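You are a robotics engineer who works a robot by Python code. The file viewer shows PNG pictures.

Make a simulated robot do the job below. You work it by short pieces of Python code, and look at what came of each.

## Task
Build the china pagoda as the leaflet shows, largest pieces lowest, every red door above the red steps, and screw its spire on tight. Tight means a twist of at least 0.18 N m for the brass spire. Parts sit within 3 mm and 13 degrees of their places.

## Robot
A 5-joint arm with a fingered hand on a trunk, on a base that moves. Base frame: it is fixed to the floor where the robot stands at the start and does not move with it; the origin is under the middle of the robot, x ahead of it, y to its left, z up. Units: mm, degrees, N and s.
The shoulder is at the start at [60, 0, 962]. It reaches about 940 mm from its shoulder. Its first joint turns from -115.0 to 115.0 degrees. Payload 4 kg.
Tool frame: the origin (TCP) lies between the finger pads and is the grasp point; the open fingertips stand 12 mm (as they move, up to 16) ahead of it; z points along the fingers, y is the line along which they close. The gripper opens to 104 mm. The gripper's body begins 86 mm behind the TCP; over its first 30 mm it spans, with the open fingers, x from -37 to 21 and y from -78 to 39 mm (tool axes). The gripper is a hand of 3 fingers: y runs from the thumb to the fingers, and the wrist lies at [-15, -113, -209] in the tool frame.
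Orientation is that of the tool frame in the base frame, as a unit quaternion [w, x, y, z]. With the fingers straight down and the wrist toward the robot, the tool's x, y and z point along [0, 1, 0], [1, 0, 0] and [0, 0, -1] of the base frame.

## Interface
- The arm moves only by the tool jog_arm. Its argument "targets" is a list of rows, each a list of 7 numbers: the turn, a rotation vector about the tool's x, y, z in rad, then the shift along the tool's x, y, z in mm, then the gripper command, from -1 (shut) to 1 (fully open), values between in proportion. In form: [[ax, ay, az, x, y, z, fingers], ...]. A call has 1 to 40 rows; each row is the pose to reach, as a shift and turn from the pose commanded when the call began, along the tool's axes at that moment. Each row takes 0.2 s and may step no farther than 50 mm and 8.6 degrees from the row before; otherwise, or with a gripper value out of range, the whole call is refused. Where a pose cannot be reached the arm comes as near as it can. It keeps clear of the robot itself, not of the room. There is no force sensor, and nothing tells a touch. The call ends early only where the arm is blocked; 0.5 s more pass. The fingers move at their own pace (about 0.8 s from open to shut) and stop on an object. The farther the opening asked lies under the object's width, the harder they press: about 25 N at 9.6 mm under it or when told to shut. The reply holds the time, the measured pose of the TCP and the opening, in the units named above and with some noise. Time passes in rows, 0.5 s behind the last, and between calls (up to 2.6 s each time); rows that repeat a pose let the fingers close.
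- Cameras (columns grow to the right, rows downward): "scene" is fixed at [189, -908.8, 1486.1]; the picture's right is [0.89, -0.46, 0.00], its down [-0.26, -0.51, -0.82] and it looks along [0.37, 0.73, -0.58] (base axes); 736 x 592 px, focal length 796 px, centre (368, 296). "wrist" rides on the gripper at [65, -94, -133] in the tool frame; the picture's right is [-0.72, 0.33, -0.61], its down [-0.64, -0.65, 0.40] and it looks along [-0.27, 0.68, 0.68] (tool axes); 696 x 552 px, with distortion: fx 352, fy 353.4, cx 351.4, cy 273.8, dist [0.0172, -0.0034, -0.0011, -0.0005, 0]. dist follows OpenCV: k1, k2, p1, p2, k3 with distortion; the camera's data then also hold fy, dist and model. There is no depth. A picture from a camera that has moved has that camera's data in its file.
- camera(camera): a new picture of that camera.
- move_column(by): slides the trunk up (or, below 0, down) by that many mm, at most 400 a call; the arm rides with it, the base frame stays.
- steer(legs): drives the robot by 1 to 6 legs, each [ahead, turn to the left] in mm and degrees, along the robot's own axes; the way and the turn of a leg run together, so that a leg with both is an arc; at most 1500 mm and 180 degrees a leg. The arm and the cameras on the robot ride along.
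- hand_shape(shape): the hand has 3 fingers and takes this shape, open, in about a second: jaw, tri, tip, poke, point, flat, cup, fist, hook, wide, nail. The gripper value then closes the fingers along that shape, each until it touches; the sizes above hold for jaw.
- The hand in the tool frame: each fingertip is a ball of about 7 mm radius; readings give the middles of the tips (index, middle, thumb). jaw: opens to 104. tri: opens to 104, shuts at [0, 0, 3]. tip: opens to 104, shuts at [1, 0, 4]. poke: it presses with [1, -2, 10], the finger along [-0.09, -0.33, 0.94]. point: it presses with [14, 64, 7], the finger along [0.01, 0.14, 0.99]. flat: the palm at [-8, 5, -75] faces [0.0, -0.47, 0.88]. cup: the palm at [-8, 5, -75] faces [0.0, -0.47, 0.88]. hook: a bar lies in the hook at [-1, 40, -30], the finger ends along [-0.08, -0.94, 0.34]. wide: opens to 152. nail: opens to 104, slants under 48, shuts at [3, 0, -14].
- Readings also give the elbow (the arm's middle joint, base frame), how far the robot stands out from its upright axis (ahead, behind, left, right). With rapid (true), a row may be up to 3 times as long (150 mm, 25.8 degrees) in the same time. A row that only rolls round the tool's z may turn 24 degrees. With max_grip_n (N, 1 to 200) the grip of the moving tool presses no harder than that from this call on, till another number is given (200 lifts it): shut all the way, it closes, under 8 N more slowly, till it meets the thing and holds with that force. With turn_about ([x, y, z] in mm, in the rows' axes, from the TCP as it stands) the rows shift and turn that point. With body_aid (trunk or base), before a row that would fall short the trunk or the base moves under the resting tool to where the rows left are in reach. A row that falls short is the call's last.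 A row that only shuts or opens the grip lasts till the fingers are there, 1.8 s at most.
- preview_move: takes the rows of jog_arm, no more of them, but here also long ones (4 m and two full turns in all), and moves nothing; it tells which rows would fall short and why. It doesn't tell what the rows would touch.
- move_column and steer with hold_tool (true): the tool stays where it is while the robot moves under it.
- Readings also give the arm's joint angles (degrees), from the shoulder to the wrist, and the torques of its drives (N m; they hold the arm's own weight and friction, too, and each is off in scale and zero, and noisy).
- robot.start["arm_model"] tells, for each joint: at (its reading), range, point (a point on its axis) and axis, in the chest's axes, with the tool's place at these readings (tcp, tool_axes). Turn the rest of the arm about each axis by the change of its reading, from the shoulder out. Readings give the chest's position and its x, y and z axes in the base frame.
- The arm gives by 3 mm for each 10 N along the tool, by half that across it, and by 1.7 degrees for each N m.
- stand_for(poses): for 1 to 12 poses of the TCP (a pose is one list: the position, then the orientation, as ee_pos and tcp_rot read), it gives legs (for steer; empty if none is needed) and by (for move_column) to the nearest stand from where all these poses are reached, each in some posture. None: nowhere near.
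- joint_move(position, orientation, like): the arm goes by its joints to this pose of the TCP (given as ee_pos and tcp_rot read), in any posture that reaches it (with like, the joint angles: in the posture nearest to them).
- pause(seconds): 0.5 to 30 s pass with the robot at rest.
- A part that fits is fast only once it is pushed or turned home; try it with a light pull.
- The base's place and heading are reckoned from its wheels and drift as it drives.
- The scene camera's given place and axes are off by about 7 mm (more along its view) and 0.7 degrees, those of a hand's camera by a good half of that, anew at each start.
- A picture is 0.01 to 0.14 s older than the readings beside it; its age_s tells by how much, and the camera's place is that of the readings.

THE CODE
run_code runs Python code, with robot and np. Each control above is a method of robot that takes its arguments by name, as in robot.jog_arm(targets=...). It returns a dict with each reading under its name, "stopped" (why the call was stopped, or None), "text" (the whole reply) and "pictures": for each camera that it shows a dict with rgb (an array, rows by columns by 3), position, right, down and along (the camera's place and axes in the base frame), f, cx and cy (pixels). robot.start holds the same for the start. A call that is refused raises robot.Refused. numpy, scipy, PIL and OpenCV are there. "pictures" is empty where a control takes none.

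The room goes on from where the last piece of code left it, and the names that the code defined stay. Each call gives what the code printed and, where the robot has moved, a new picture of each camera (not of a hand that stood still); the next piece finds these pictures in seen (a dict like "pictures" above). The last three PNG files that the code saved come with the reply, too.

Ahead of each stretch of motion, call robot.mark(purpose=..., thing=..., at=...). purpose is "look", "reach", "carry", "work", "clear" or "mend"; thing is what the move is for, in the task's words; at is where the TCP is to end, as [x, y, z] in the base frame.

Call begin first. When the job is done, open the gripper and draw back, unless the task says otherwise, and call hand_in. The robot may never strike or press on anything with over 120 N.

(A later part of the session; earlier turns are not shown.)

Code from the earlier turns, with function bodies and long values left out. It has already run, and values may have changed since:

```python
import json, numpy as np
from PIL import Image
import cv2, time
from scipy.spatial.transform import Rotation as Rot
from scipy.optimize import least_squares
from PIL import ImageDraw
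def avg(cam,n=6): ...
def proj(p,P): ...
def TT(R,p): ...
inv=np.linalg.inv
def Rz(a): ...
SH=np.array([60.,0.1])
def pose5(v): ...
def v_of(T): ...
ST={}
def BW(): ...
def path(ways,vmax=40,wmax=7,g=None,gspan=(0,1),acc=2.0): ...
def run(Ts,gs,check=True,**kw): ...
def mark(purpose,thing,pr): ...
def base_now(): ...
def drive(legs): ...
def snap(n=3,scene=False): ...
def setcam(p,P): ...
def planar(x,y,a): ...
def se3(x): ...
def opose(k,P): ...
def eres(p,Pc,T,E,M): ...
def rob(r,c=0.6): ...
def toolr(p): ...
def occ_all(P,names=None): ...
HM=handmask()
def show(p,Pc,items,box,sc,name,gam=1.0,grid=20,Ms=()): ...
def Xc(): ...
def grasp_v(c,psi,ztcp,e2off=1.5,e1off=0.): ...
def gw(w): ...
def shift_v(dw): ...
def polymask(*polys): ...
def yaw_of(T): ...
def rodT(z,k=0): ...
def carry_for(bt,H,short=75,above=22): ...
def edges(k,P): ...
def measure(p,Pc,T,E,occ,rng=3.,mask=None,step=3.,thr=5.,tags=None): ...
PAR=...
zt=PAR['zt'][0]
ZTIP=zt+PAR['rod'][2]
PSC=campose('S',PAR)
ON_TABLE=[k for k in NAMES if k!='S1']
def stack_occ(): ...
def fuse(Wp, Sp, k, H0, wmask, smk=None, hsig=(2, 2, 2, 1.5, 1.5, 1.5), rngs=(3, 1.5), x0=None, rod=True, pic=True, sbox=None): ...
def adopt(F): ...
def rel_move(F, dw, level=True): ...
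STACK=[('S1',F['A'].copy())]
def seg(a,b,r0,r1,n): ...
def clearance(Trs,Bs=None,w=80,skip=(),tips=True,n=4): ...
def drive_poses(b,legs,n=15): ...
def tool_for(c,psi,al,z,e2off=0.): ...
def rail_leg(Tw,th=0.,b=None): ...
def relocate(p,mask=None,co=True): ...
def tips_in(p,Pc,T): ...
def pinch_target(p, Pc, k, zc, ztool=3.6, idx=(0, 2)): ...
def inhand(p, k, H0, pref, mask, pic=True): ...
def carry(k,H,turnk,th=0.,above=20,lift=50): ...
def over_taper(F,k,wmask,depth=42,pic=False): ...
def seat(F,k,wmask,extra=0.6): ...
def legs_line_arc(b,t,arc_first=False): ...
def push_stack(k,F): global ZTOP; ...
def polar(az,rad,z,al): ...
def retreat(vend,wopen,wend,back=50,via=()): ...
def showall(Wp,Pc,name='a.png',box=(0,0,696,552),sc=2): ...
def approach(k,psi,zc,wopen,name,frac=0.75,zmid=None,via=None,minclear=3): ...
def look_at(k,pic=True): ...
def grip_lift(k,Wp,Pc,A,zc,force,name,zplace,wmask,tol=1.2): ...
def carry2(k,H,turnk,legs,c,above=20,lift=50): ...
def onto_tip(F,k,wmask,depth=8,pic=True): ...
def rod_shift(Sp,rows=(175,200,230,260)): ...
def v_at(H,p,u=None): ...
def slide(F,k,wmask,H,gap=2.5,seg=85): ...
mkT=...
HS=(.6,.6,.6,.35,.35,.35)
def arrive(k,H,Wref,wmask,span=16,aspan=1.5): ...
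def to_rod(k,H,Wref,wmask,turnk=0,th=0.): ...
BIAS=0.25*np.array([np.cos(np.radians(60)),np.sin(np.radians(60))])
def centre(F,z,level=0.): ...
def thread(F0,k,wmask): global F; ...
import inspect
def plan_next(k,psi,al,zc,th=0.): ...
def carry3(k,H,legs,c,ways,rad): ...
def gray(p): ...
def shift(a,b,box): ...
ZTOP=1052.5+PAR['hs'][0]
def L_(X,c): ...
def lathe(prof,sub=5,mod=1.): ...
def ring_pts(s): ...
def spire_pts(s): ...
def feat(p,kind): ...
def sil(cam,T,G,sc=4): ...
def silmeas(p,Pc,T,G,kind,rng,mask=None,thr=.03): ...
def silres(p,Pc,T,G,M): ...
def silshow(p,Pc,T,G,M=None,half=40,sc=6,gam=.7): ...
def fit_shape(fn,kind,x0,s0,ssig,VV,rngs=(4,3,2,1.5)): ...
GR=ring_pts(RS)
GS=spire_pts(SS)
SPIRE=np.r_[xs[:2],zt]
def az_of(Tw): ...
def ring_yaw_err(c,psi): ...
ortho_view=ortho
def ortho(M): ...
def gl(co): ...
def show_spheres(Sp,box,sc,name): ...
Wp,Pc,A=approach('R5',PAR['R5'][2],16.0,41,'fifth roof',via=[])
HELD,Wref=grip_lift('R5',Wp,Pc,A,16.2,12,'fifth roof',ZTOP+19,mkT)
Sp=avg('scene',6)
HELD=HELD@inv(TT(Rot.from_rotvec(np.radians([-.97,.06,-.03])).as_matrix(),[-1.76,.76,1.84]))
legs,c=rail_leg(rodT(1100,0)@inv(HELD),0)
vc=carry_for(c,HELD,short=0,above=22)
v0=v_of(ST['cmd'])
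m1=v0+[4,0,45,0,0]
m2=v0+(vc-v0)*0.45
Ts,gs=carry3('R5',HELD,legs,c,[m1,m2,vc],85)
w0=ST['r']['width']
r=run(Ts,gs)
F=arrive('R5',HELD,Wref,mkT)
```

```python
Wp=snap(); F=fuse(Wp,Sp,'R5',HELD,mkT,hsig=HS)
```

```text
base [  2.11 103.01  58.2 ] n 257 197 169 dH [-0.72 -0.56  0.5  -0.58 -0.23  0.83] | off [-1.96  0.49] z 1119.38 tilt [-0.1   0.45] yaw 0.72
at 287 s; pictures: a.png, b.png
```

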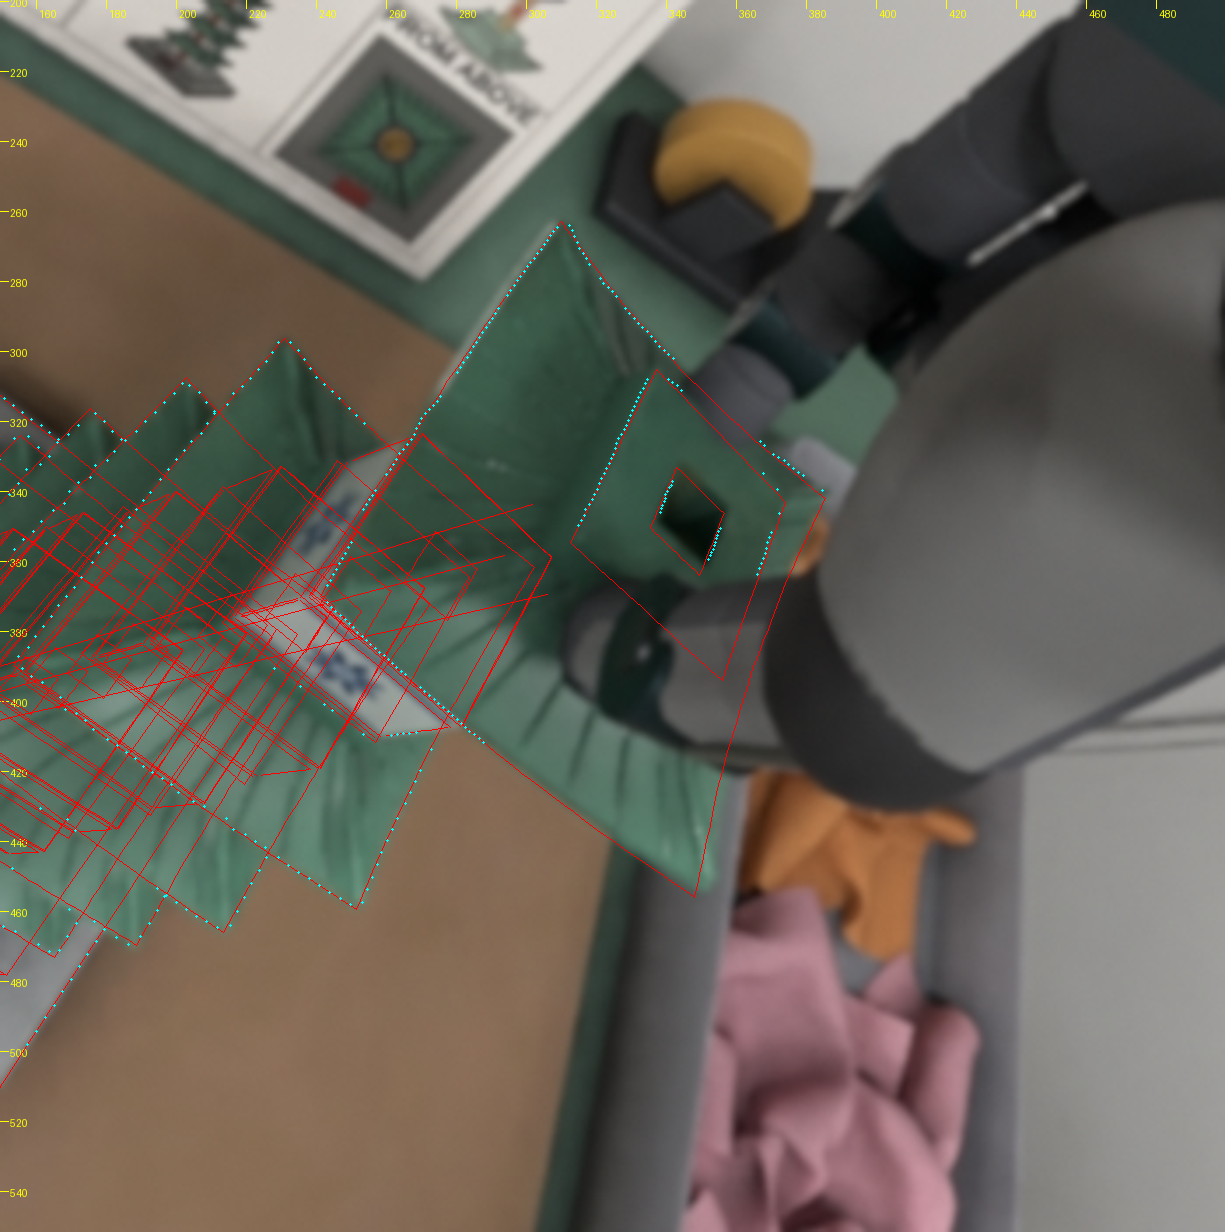

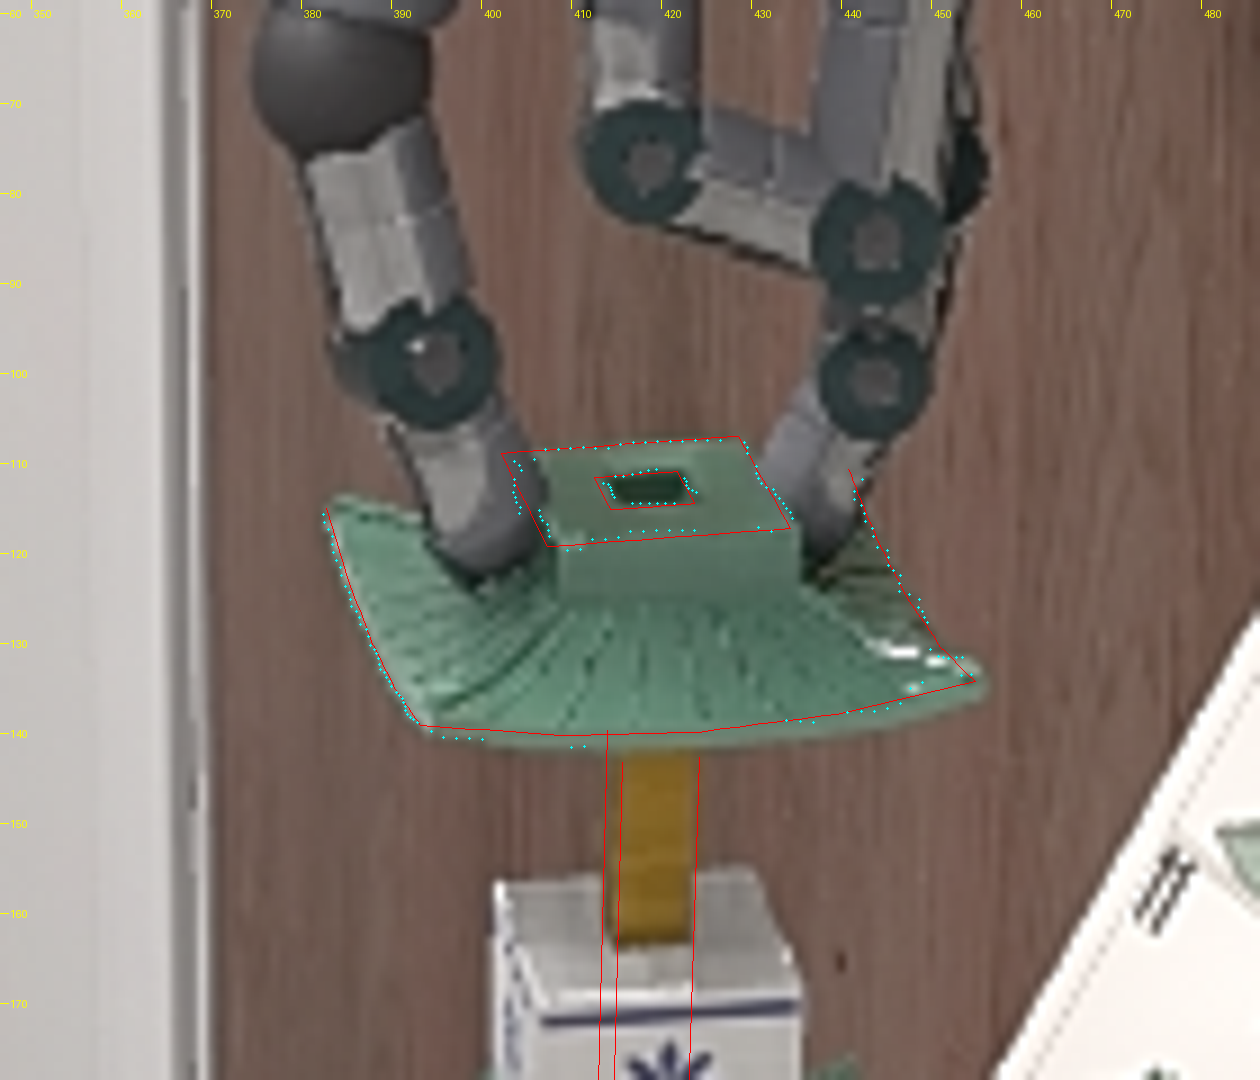

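```python
adopt(F); t0=ST['r']['joint torques']; zd=ZTOP+2.6
v1=rel_move(F,[1.8,-0.3,-3],0); v2=rel_move(F,[1.8,-0.3,zd-F['A'][2,3]],0); n=7
Ts=[pose5(v1+(v2-v1)*f) for f in np.linspace(0,1,n+1)]; r=run(Ts,[-1]*len(Ts)); print(t0,r['joint torques'])
Wp=snap(); Sp=avg('scene',3); F=fuse(Wp,Sp,'R5',HELD,mkT,hsig=HS); print(ZTOP)
```

```text
t 289.0 stop None tcpW [ 632.35 -181.21 1102.6 ] err [-1.31  1.8   1.22] [ 0.18 -0.11 -0.24] w 24.3 q [ 88.   33.4  68.   40.7 -13.3] cz 1081.7
[0.21, -18.82, 1.42, -8.52, -0.14, -0.6, -0.02] [-0.29, -19.14, 1.23, -8.29, -0.15, -0.91, 0.04]
base [  0.59 100.24  58.36] n 273 176 158 dH [-1.28  0.39  0.37 -0.49  0.13 -0.46] | off [-0.75  0.72] z 1082.91 tilt [0.16 0.19] yaw -0.4
1078.6094638930872
at 289 s; pictures: scene, wrist, a.png, b.png
```

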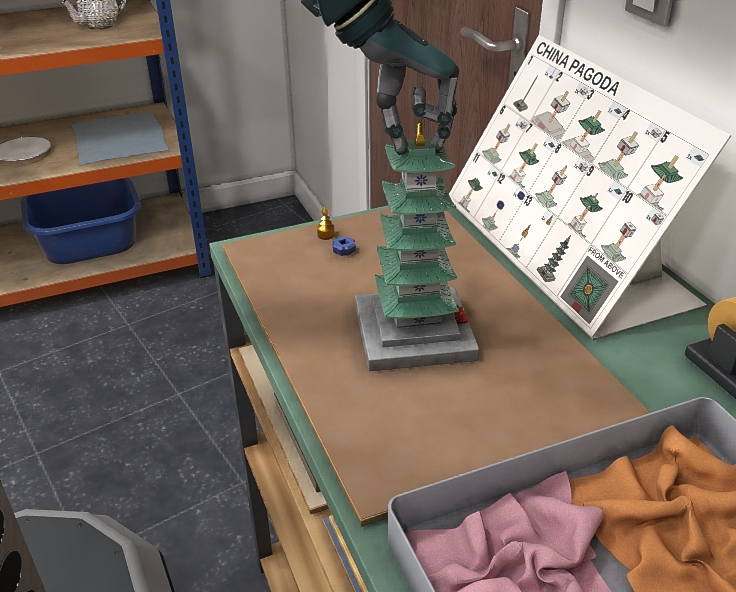

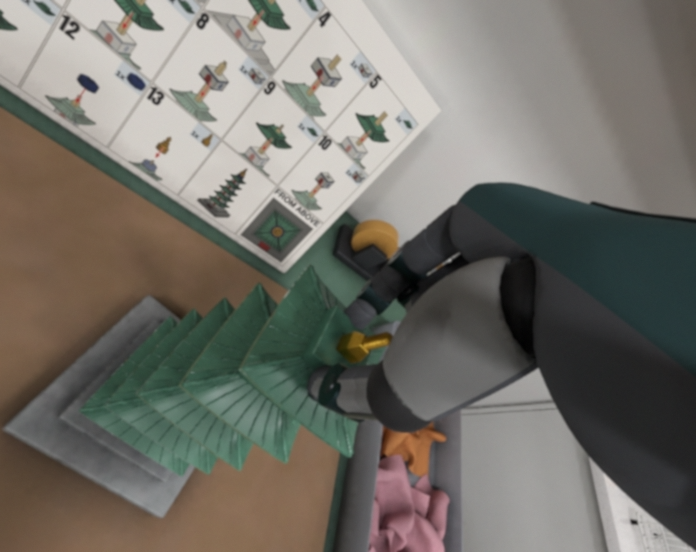

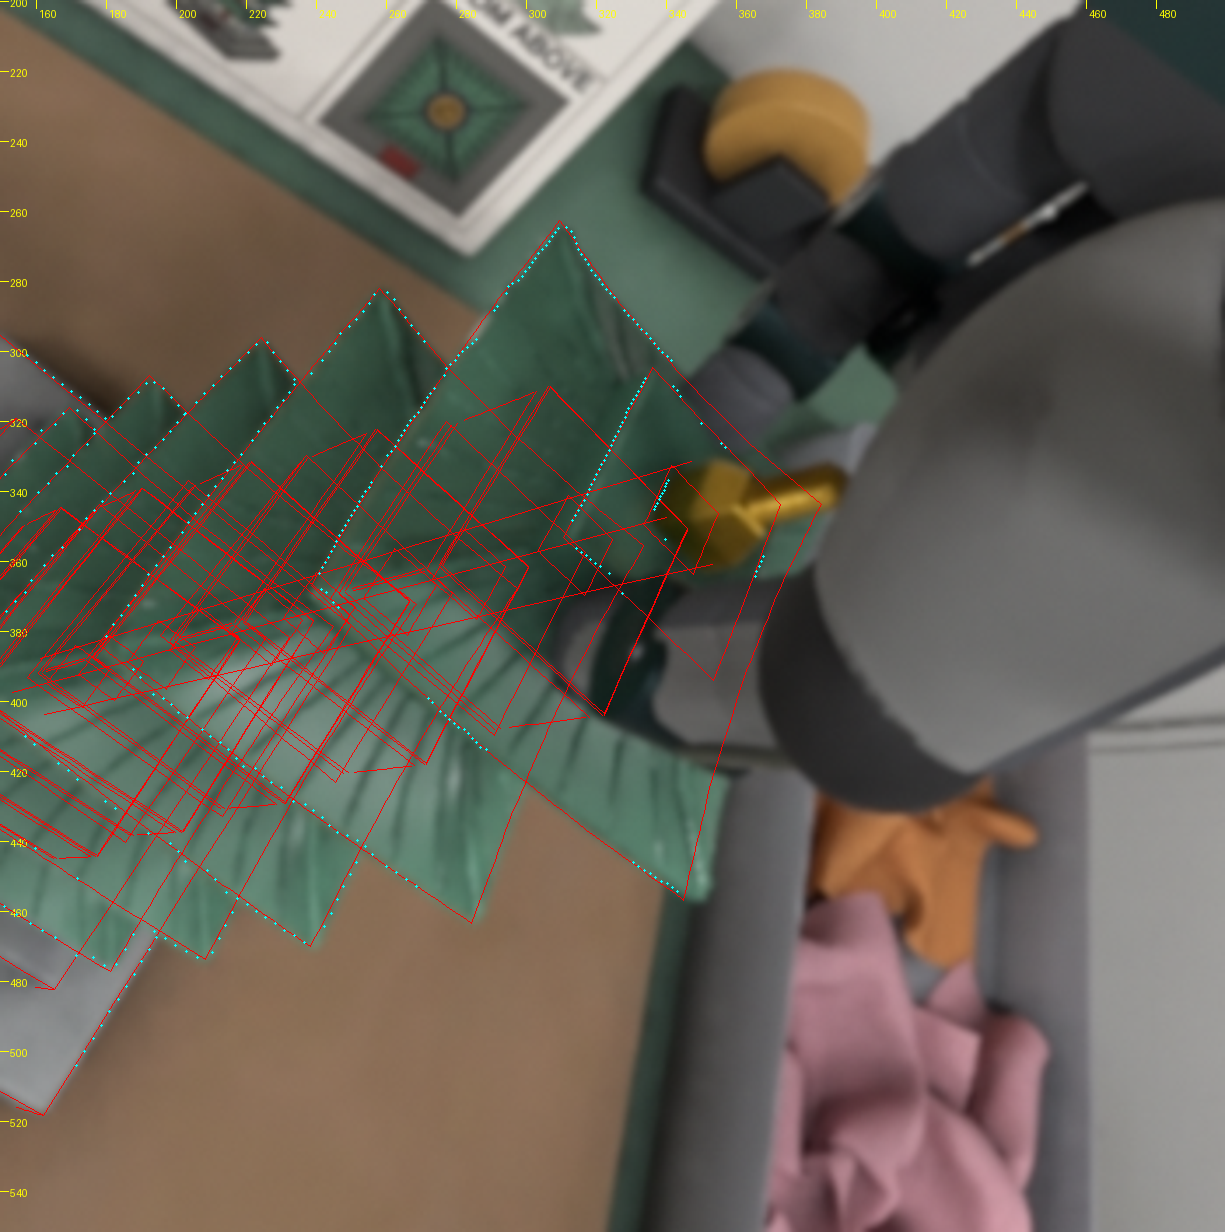

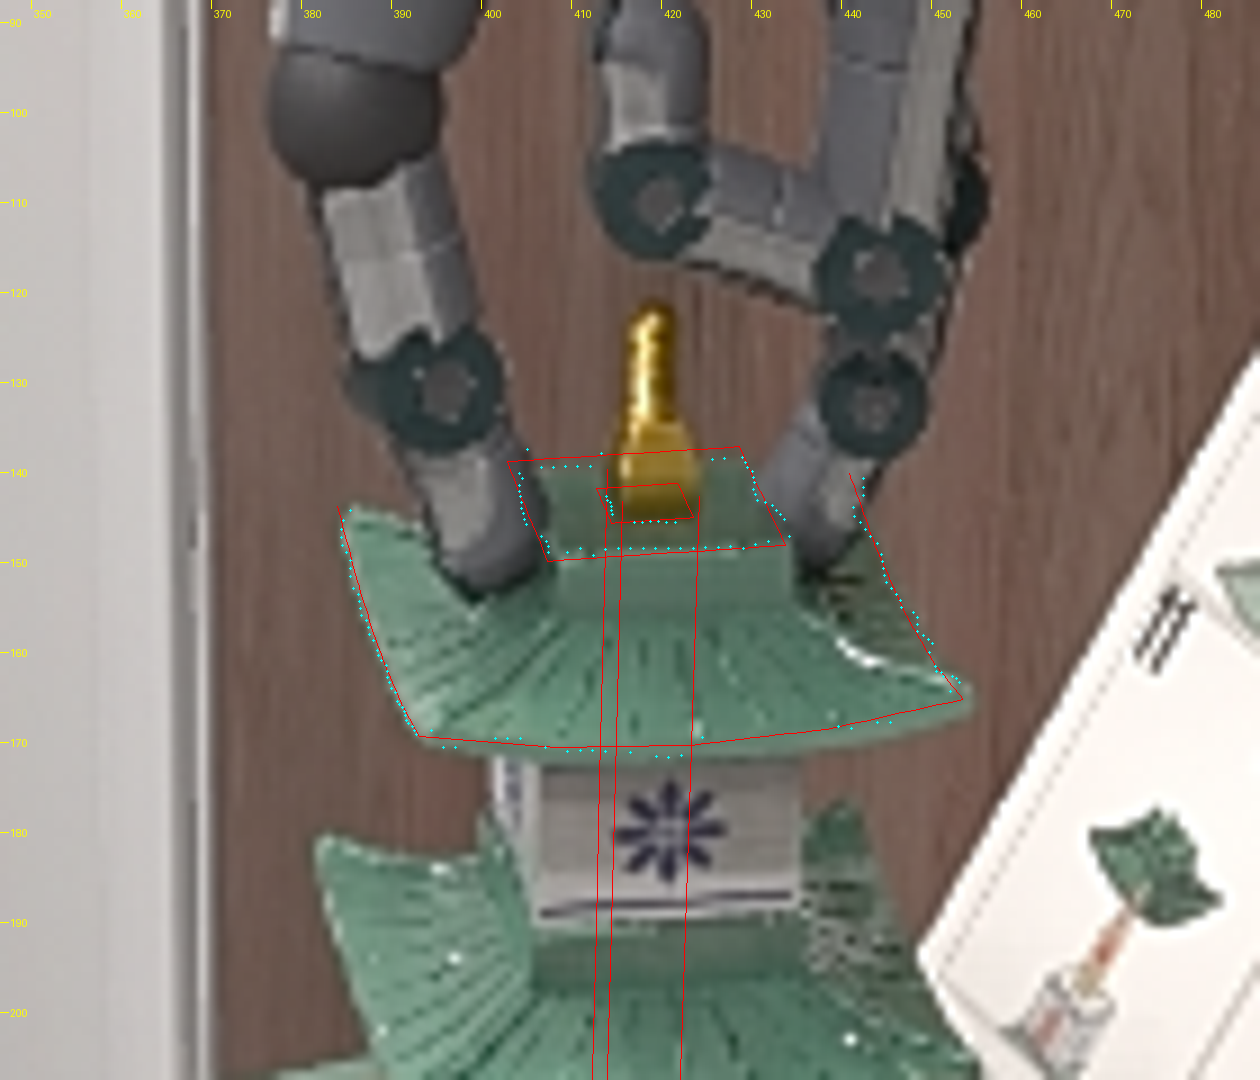

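```python
r=run([pose5(shift_v([0.3,-0.2,-3.2]))],[-1]); print(r['joint torques'])
Wp=snap(); F=fuse(Wp,avg('scene',3),'R5',HELD,mkT,hsig=HS,pic=False); adopt(F); push_stack('R5',F); STACK[-1][1][2,3]=1079.4; ZTOP=1079.4+PAR['hr'][0]; print(ZTOP,ON_TABLE,HM.dtype,HM.mean(),mkT.mean())
PSI=PAR['ring'][2]-22.5
v,al=grasp_v(PAR['ring'],PSI,zt+9.5+3.6,0.5); print(al,v,ring_yaw_err(base_now(),PSI))
clearance([pose5(v+[0,0,dz,0,0]) for dz in (0,20,50,90)],w=46,skip=('ring',),n=5)
```

```text
t 289.4 stop None tcpW [ 632.03 -181.49 1100.1 ] err [-1.57  2.24  1.92] [ 0.18 -0.11 -0.24] w 24.5 q [ 88.   33.4  68.4  40.2 -13.3] cz 1081.8
[-0.36, -18.54, 1.29, -7.58, -0.11, -0.6, 0.06]
base [  1.73 100.96  58.31] n 274 166 150 dH [-1.25  0.33  0.67 -0.2  -0.11 -0.93] | off [-0.67  0.37] z 1080.32 tilt [-0.18  0.03] yaw -0.91
1098.4784954828224 ['base', 'ring'] bool 0.2541619815092454 0.2466605239047143
6.419153056745728 [ 286.26 -572.08  845.79   52.53   10.59] (6.5, np.float64(2.6))
clear [('table', 0.9, 0, 47), ('spire', 25.7, 0, 39), ('base', 120.0, 0, 29), ('R2', 126.8, 0, 11), ('R1', 128.5, 0, 11)] reach 501
at 289 s; pictures: scene, wrist
```

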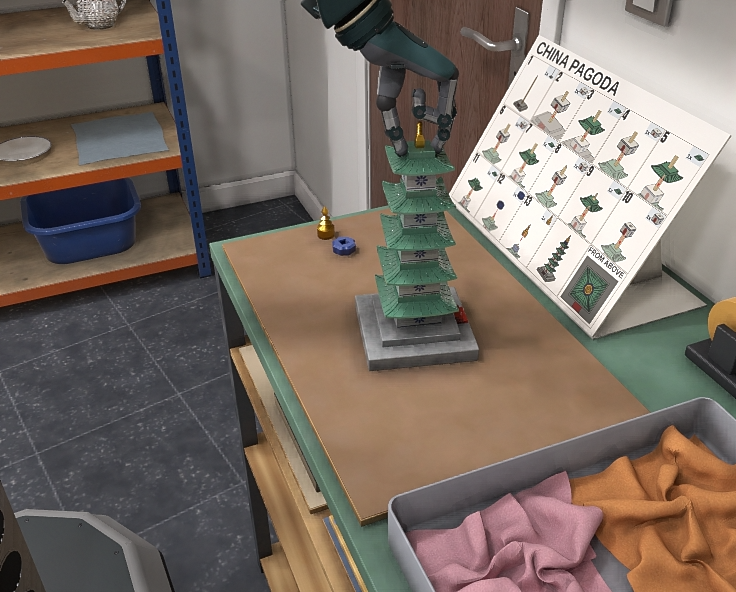

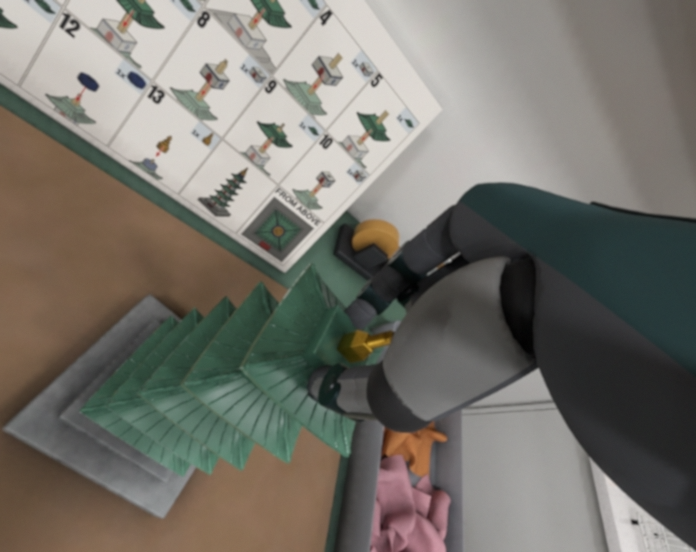

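```python
def finger_mask(p,Pc,Tw,tips,ref,grow=2.,behind=8):
    cam=setcam(p,Pc); m=np.zeros(p['rgb'].shape[:2],np.uint8); f=352 if m.shape[1]==696 else 796; zr=(ref-Pc[:3,3])@Pc[:3,2]
    S=seg(tips[0],tips[0]+[2,11,-30],7.5,9,6)+seg(tips[2],tips[2]+[0,-12,-40],8,11,7)+seg(tips[2]+[0,-12,-40],(0,-48,-82),13,19,6)+seg((-9,-2,-39),(-9,-2,-59),8,7,3)+seg((-9,-2,-39),(-11,28,-32),8,9,4)+seg((-8,-52,-100),(-8,14,-92),31,29,5)
    for s_ in np.array(S,float):
        X=Tw[:3,:3]@s_[:3]+Tw[:3,3]; z=(X-Pc[:3,3])@Pc[:3,2]
        if z<zr+behind and z>40: u=proj(cam,X[None])[0]; cv2.circle(m,tuple(int(a) for a in u.round()),int(round(s_[3]*f/z+grow)),1,-1)
    return m>0
def sil_on_table(Wp,Pc,G,kind,x0,Sp=None,rngs=(7,4,2.5,1.5),freeyaw=True):
    x=np.r_[x0,0.]; Tf=lambda x:TT(Rz(x[2]),[x[0],x[1],zt+x[3]]); Tw=Pc@inv(Xc())
    mk=finger_mask(Wp,Pc,Tw,Wp['tips'],Tf(x)[:3,3]+[0,0,8])
    for rng in rngs:
        M=silmeas(Wp,Pc,Tf(x),G,kind,rng,mk)
        x=least_squares(lambda x:np.r_[rob(silres(Wp,Pc,Tf(x),G,M),max(.6,rng/4))/.6,x[3]/.3,(x[2]-x0[2])/(5 if freeyaw else .01)],x).x
    print(kind,x,'n',len(M[0]),'med',np.median(np.abs(silres(Wp,Pc,Tf(x),G,M))).round(2)); Image.fromarray(silshow(Wp,Pc,Tf(x),G,M,half=80,sc=6)).save('a.png')
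    return Tf(x)
v0=v_of(ST['cmd']); d=v0[:2]-SH; az0=np.degrees(np.arctan2(d[1],d[0])); rad0=np.linalg.norm(d)
vend=polar(az0+3.5,rad0-12,v0[2]+50,-5)
g0=ST['g']; ST['g']=gw(42); Ts,gs=path([v0+[0,0,28,0,0],vend],vmax=30,g=gw(46)); ST['g']=g0; Ts=[ST['cmd']]+Ts; gs=[gw(42)]+gs
clearance(Ts,w=42,skip=('R5',))
mark('clear','fifth roof',vend[:3]); r=run(Ts,gs)
v,al=grasp_v(PAR['ring'],PSI,zt+12+3.6,0.5); v0=v_of(ST['cmd']); mid=v0+(v-v0)*0.8; mid[2]=zt+150
Ts,gs=path([mid,v+[0,0,40,0,0],v+[0,0,9,0,0]],vmax=36); Ts+=[pose5(v+[0,0,3,0,0]),pose5(v)]; gs+=[gs[-1]]*2
assert clearance(Ts[:-3],w=46,skip=('ring',))>10
mark('reach','blue ring',v[:3]); r=run(Ts,gs)
Wp=snap(); Pc=BW()@toolr(Wp)@Xc()
A=sil_on_table(Wp,Pc,GR,'ring',PAR['ring']); print(tips_in(Wp,Pc,A)[[0,2]])
```

```text
clear [('S5', 10.3, 0, 39), ('rod', 10.4, 2, 39), ('R4', 35.7, 0, 39), ('S4', 55.8, 0, 39)] reach 630
t 291.9 stop None tcpW [ 644.15 -139.64 1147.  ] err [ 0.08 -0.14 -1.18] [0.13 0.07 0.01] w 44.9 q [84.7 31.5 63.8 47.6 -8.2] cz 1081.7
clear [('table', 24.3, 10, 47), ('spire', 25.7, 10, 39), ('rod', 36.1, 0, 47), ('R5', 40.2, 1, 47)] reach 620
t 295.1 stop None tcpW [639.46  43.96 849.1 ] err [ 0.14 -0.69  0.81] [-0.11  0.07  0.08] w 45.2 q [ 70.4  41.1 101.3   0.   10.6] cz 1081.7
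ring [640.4   44.03   1.43   0.32] n 100 med 0.49
[[ 26.95 -10.38  13.11]
 [-29.03  10.71  14.26]]
at 295 s; pictures: scene, wrist, a.png
```

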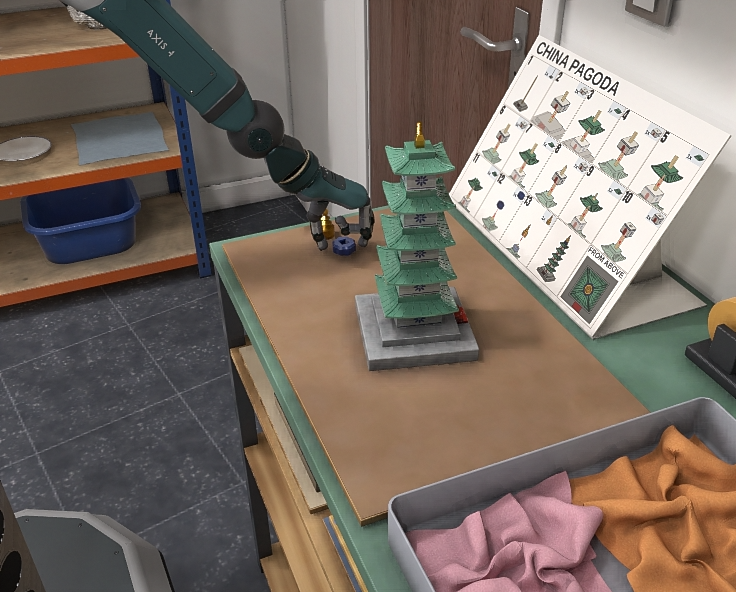

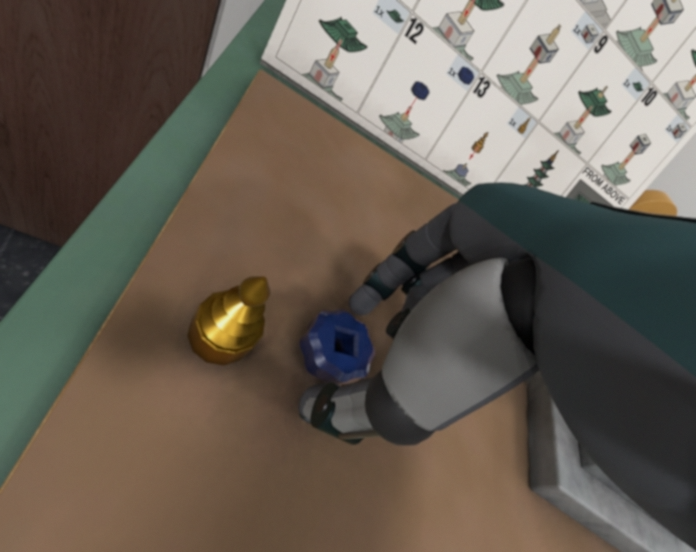

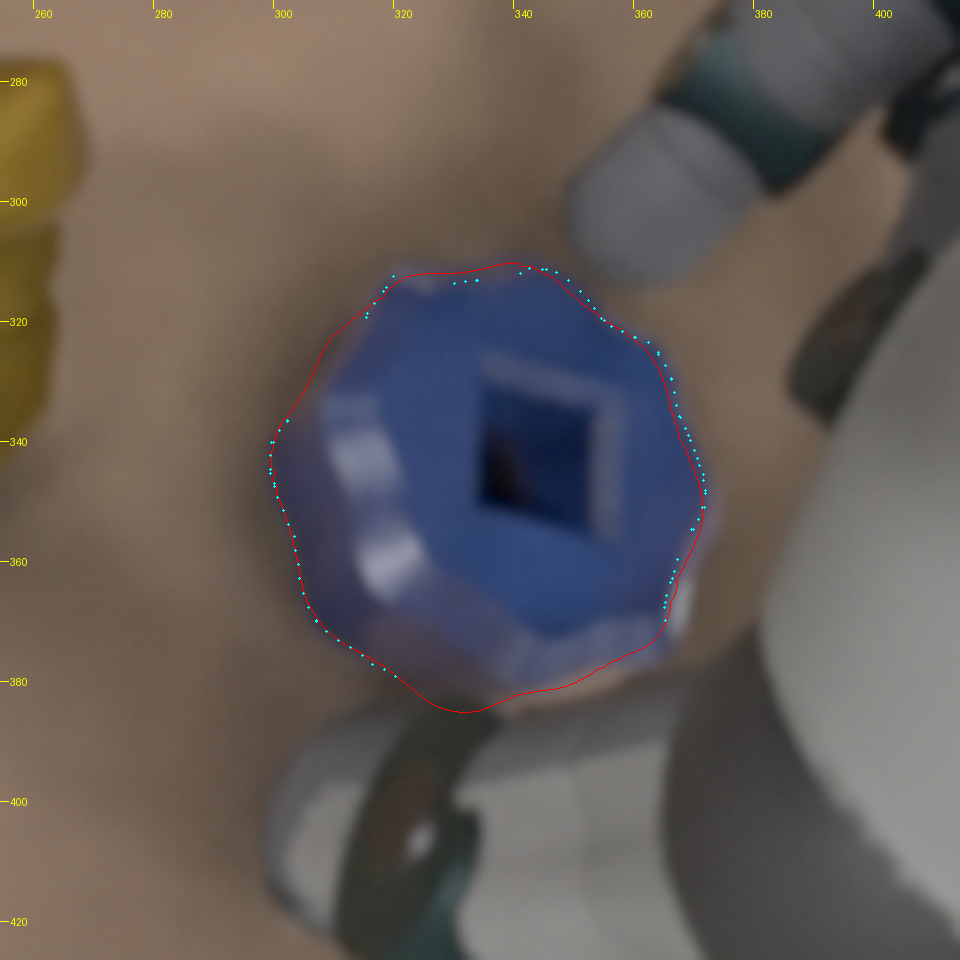

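```python
Wp8=snap(8)
im=ortho_view(Wp8,Pc,A[:2,3],zt+15.3,half=22,sc=22,gam=.5); im=Image.fromarray(im); d=ImageDraw.Draw(im)
for w_ in (10.4,13.2):
    Q=np.array([[1,1],[1,-1],[-1,-1],[-1,1],[1,1]])*w_/2@Rz(yaw_of(A))[:2,:2].T; d.line([((q[0]+22)*22,(22-q[1])*22) for q in Q],fill=(255,255,0))
im.save('a.png')
As=sil_on_table(Wp8,Pc,GS,'spire',[*SPIRE[:2],0],freeyaw=False); import shutil; shutil.copy('a.png','b.png'); im.save('a.png')
```

```text
spire [634.45  98.27  -0.     1.94] n 187 med 0.51
at 295 s; pictures: b.png, a.png
```

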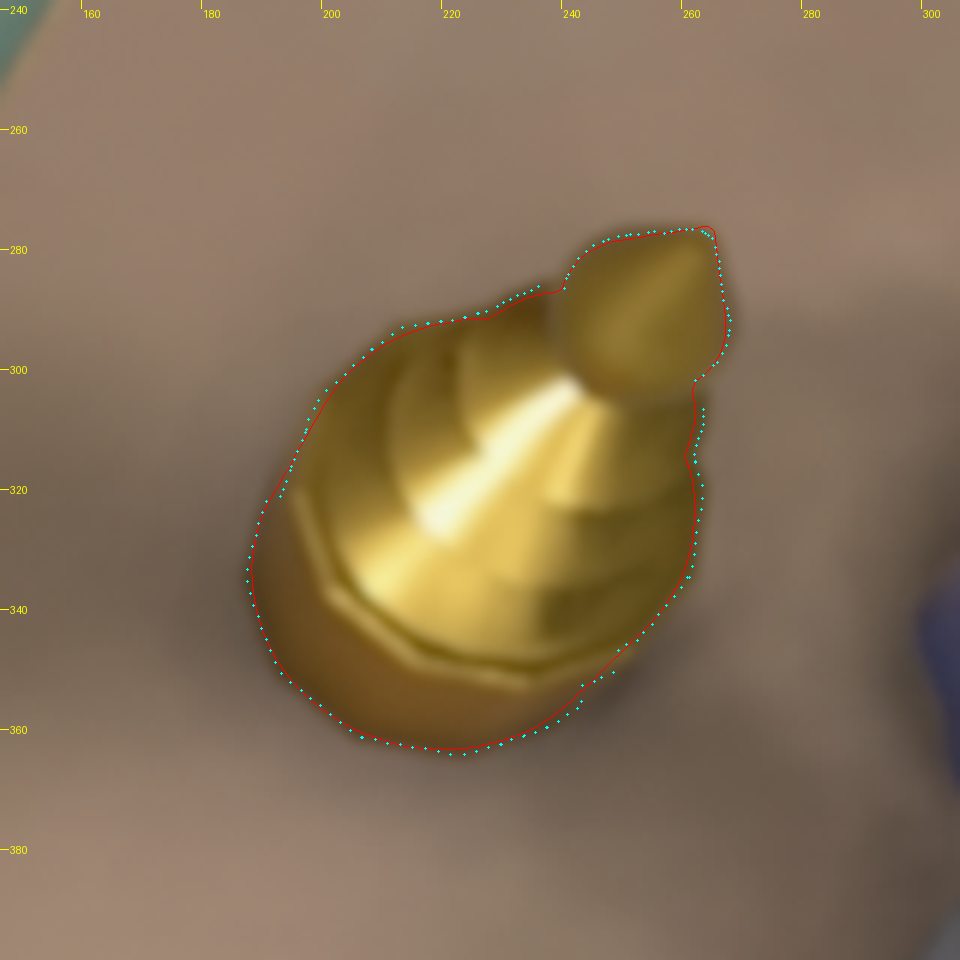

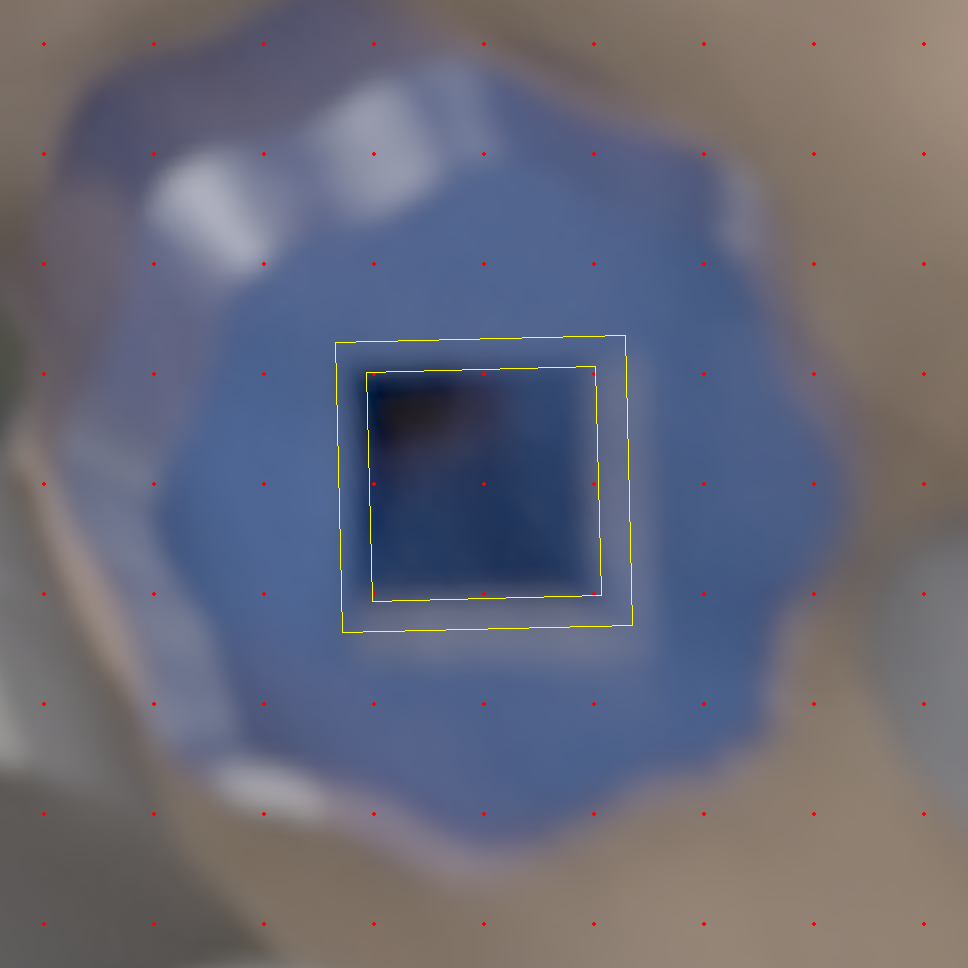

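```python
VSP=(Wp8,Pc)
A=TT(Rz(1.0),A[:3,3]+[0.5,-0.7,0.6])
Tw=Pc@inv(Xc()); c_=(Tw@np.array([0,-0.8,3.7,1]))[:3]; d=np.r_[A[:2,3],A[2,3]+9.3]-c_; print('corr',d)
T=pose5(shift_v(d)); r=run([T]*5,[ST['g']]*2+[-1]*3,max_grip_n=10)
W1_=snap(5); Pc1=BW()@toolr(W1_)@Xc(); A1=sil_on_table(W1_,Pc1,GR,'ring',[*A[:2,3],1.0],rngs=(3,2,1.5)); print(tips_in(W1_,Pc1,A1)[[0,2]])
im1=ortho_view(W1_,Pc1,A1[:2,3],zt+15.3,half=22,sc=14,gam=.5)
robot.mark(purpose='carry',thing='blue ring',at=[630,-183,1112])
Ts,gs=path([shift_v([0,0,15])],vmax=6); r=run(Ts,gs)
W2_=snap(5); im2=ortho_view(W2_,Pc1,A1[:2,3],zt+15.3,half=22,sc=14,gam=.5); Image.fromarray(np.hstack([im1,im2])).save('b.png')
```

```text
corr [ 2.21 -1.34 -3.1 ]
t 297.4 stop None tcpW [641.6   42.91 845.2 ] err [ 0.44 -0.42  0.01] [-0.04 -0.02  0.  ] w 31.9 q [ 70.6  41.8 100.8  -0.1  10.5] cz 1081.7
ring [639.78  45.2   -0.91   0.34] n 92 med 0.42
[[ 22.54  -8.3    8.27]
 [-21.76   5.92   9.66]]
t 298.6 stop None tcpW [640.69  42.77 859.9 ] err [-0.12  0.19 -0.29] [-0.04 -0.02  0.  ] w 31.9 q [ 70.6  40.  101.1   1.4  10.5] cz 1081.7
at 299 s; pictures: scene, wrist, a.png, b.png
```

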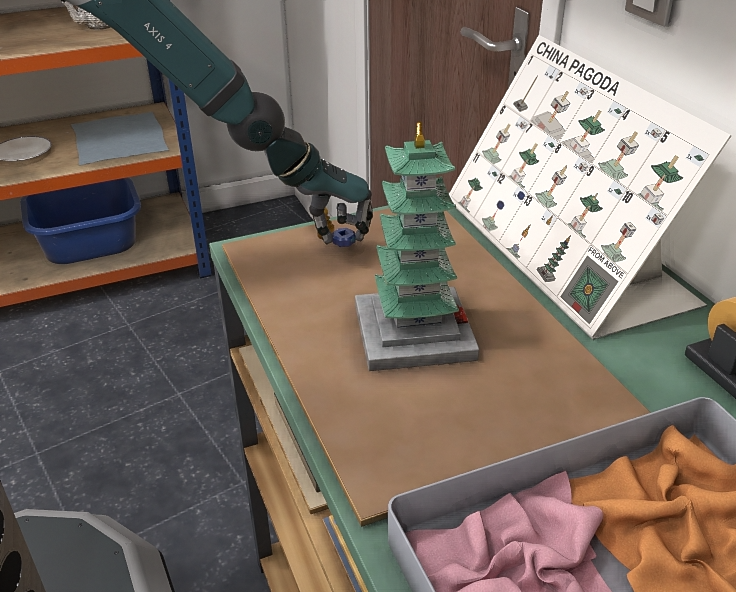

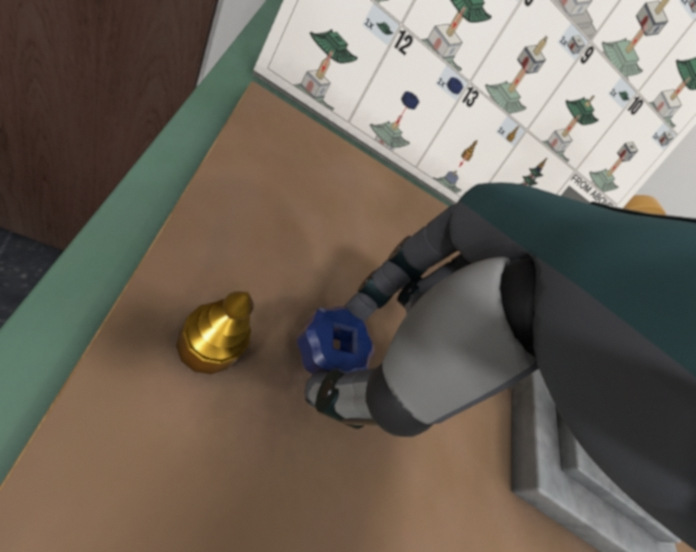

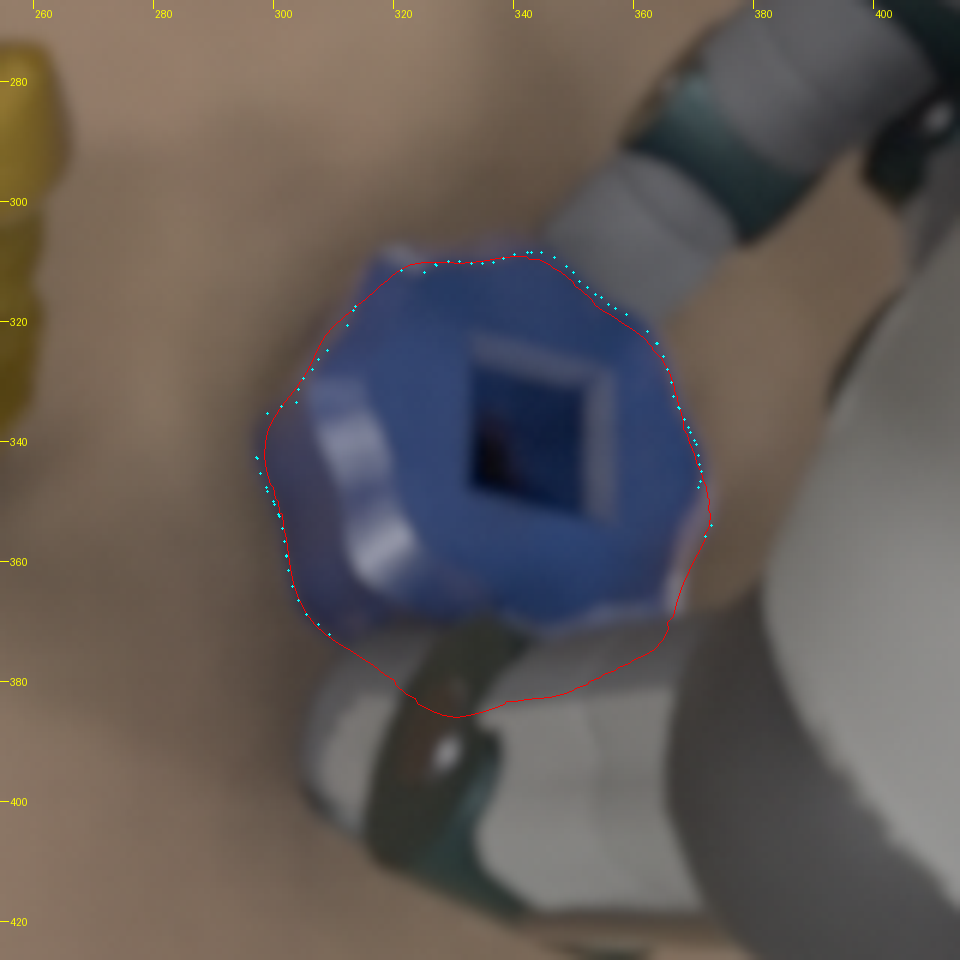

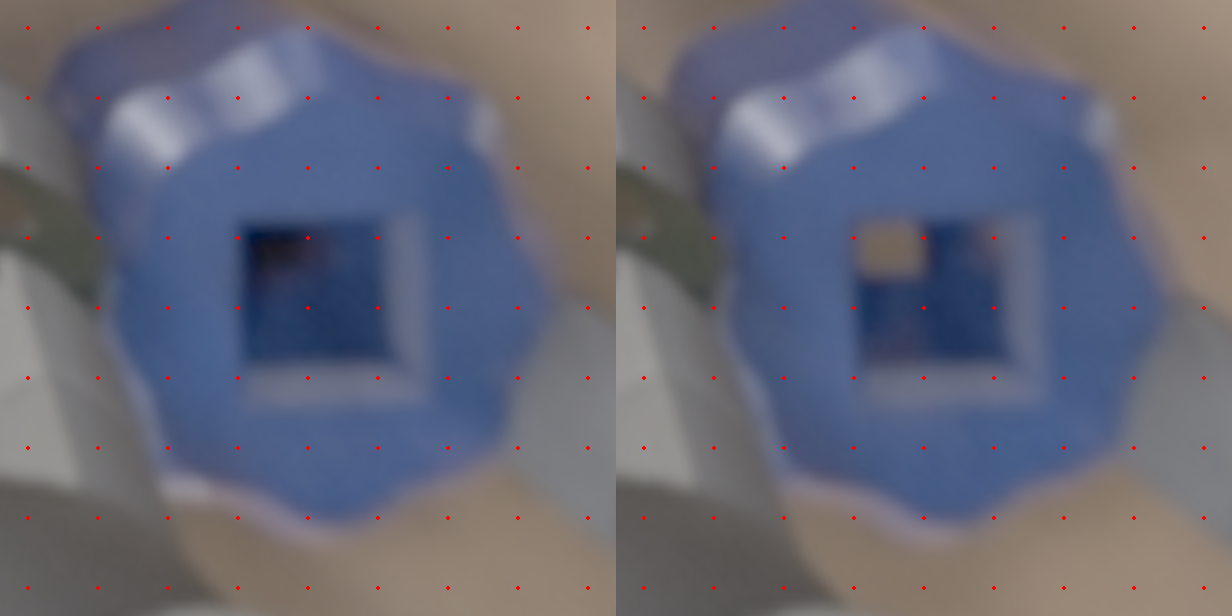

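```python
ON_TABLE.remove('ring'); ST['D']=planar(1.6,101.5,58.3)@inv(ST['B'])
Ar=TT(Rz(2.0),np.r_[A1[:2,3]+[1.4,0.2],zt+1.0]); HELD=inv(Pc1@inv(Xc()))@Ar; print(HELD[:3,3])
HOLE_UV=proj(setcam(W1_,Pc1),np.c_[np.array([(8.4,6.6),(-4.8,5.9),(-4.5,-7.2),(8.9,-6.8)])+A1[:2,3],np.full(4,zt+15.3)])
def fuse_sil(Wp,Sp,G,kind,H0,hsig=(1,1,1,1,1,1),rngs=(3,1.5),x0=None,pts=None,wsil=1.,pic=True,wgrow=3,srng=None):
    X=Xc(); Tr=toolr(Wp); x=np.r_[base_now() if x0 is None else x0,np.zeros(12)]
    tool=lambda x:planar(*x[:3])@Tr@se3(x[3:9]); held=lambda x:H0@se3(x[9:])
    fixed=[(opose(n,PAR),edges(n,PAR)) for n in ON_TABLE]+[(T,edges(n,PAR)) for n,T in STACK if n!='ring']
    occ=occ_all(PAR,ON_TABLE)+stack_occ()
    uv=proj(setcam(Wp,X),G.reshape(-1,3)@H0[:3,:3].T+H0[:3,3]); bm=HM|(cv2.dilate(polymask(cv2.convexHull(uv.astype(np.int32))[:,0]).astype(np.uint8),np.ones((11,11),np.uint8))>0)
    for rng in rngs:
        Tw=tool(x); A=Tw@held(x); ref=A[:3,3]+[0,0,8]
        FM=[(T,E_,measure(Wp,Tw@X,T,E_,occ,rng=rng,mask=bm)) for T,E_ in fixed]; FM=[f for f in FM if len(f[2])]
        MW=silmeas(Wp,Tw@X,A,G,kind,min(rng,2.5),finger_mask(Wp,Tw@X,Tw,Wp['tips'],ref,wgrow))
        MS_=silmeas(Sp,PSC,A,G,kind,srng or min(rng,2.5),finger_mask(Sp,PSC,Tw,Wp['tips'],ref,.5))
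        def f(x):
            Tw=tool(x); A=Tw@held(x); R=[rob(eres(Wp,Tw@X,T,E_,M))/.8 for T,E_,M in FM]
            R+=[rob(silres(Wp,Tw@X,A,G,MW),.7)/1.5*wsil,rob(silres(Sp,PSC,A,G,MS_),.4)/.6,x[3:9]/[.4,.4,.4,.1,.1,.1],x[9:]/hsig]
            if pts is not None: R.append((proj(setcam(Wp,Tw@X),pts[0]@A[:3,:3].T+A[:3,3])-pts[1]).ravel()/.4)
            return np.concatenate(R)
        x=least_squares(f,x).x
    Tw=tool(x); A=Tw@held(x); b=PAR['base']
    print('base',x[:3],'n',sum(len(f[2]) for f in FM),len(MW[0]),len(MS_[0]),'dH',x[9:],'| off',A[:2,3]-b[:2],'z',round(A[2,3],2),'tilt',np.degrees(A[:2,2]),'yaw',round((yaw_of(A)-b[2]+45)%90-45,2))
    if pic:
        show(Wp,Tw@X,fixed,(100,200,450,552),3,'a.png',Ms=[f[2] for f in FM],gam=.7)
        Image.fromarray(np.hstack([silshow(Wp,Tw@X,A,G,MW,half=80,sc=4),silshow(Sp,PSC,A,G,MS_,half=40,sc=8)])).save('b.png')
    return dict(x=x,Tw=Tw,A=A,H=held(x))
HP=(np.array([(1,1),(-1,1),(-1,-1),(1,-1)])*6.6); HP=(np.c_[HP,np.full(4,15.3)],HOLE_UV)
c=base_now(); vc=carry_for(c,HELD,short=0,above=18); v0=v_of(ST['cmd'])
m2=v0+(vc-v0)*0.22; m2[2]=1070; m3=v0+(vc-v0)*0.68; m3[2]=vc[2]-3
Ts,gs=path([v0+[0,0,70,0,0],m2,m3,vc],vmax=38); assert clearance(Ts[2:],w=36)>10
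pc=np.array([(BW()@T@HELD)[:3,3] for T in Ts]); dd=np.linalg.norm(pc[:,:2]-PAR['base'][:2],axis=1); print(np.c_[pc,dd].round(0).tolist()); assert dd[pc[:,2]<ZTIP+8].min()>75
w0=ST['r']['width']; r=run(Ts,gs); assert abs(r['width']-w0)<2.5
Wp=snap(); Sp=avg('scene',4); F=fuse_sil(Wp,Sp,GR,'ring',HELD,pts=HP,wsil=.3)
```

```text
[ 1.43 -0.58 11.64]
clear [('rod', 16.7, 9, 47), ('R5', 45.9, 9, 47), ('spire', 50.2, 0, 39), ('S5', 66.3, 9, 47)] reach 633
[[641.0, 46.0, 861.0, 229.0], [641.0, 46.0, 885.0, 229.0], [641.0, 46.0, 921.0, 229.0], [641.0, 41.0, 957.0, 225.0], [640.0, 30.0, 991.0, 214.0], [640.0, 15.0, 1024.0, 199.0], [639.0, -2.0, 1055.0, 181.0], [638.0, -23.0, 1084.0, 160.0], [637.0, -48.0, 1110.0, 135.0], [635.0, -77.0, 1132.0, 106.0], [634.0, -111.0, 1143.0, 72.0], [632.0, -147.0, 1145.0, 36.0], [631.0, -171.0, 1146.0, 12.0], [630.0, -183.0, 1146.0, 0.0]]
t 301.9 stop None tcpW [ 628.18 -185.71 1156.2 ] err [-0.71  0.88 -1.15] [ 0.01 -0.01  0.04] w 31.8 q [89.6 31.8 62.3 48.3 10.6] cz 1081.7
base [  4.37 105.9   57.88] n 325 48 50 dH [-0.14  0.42  0.3   0.85  0.05  0.15] | off [-0.27  0.24] z 1143.98 tilt [-0.19 -0.9 ] yaw 2.26
at 302 s; pictures: scene, wrist, a.png, b.png
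```

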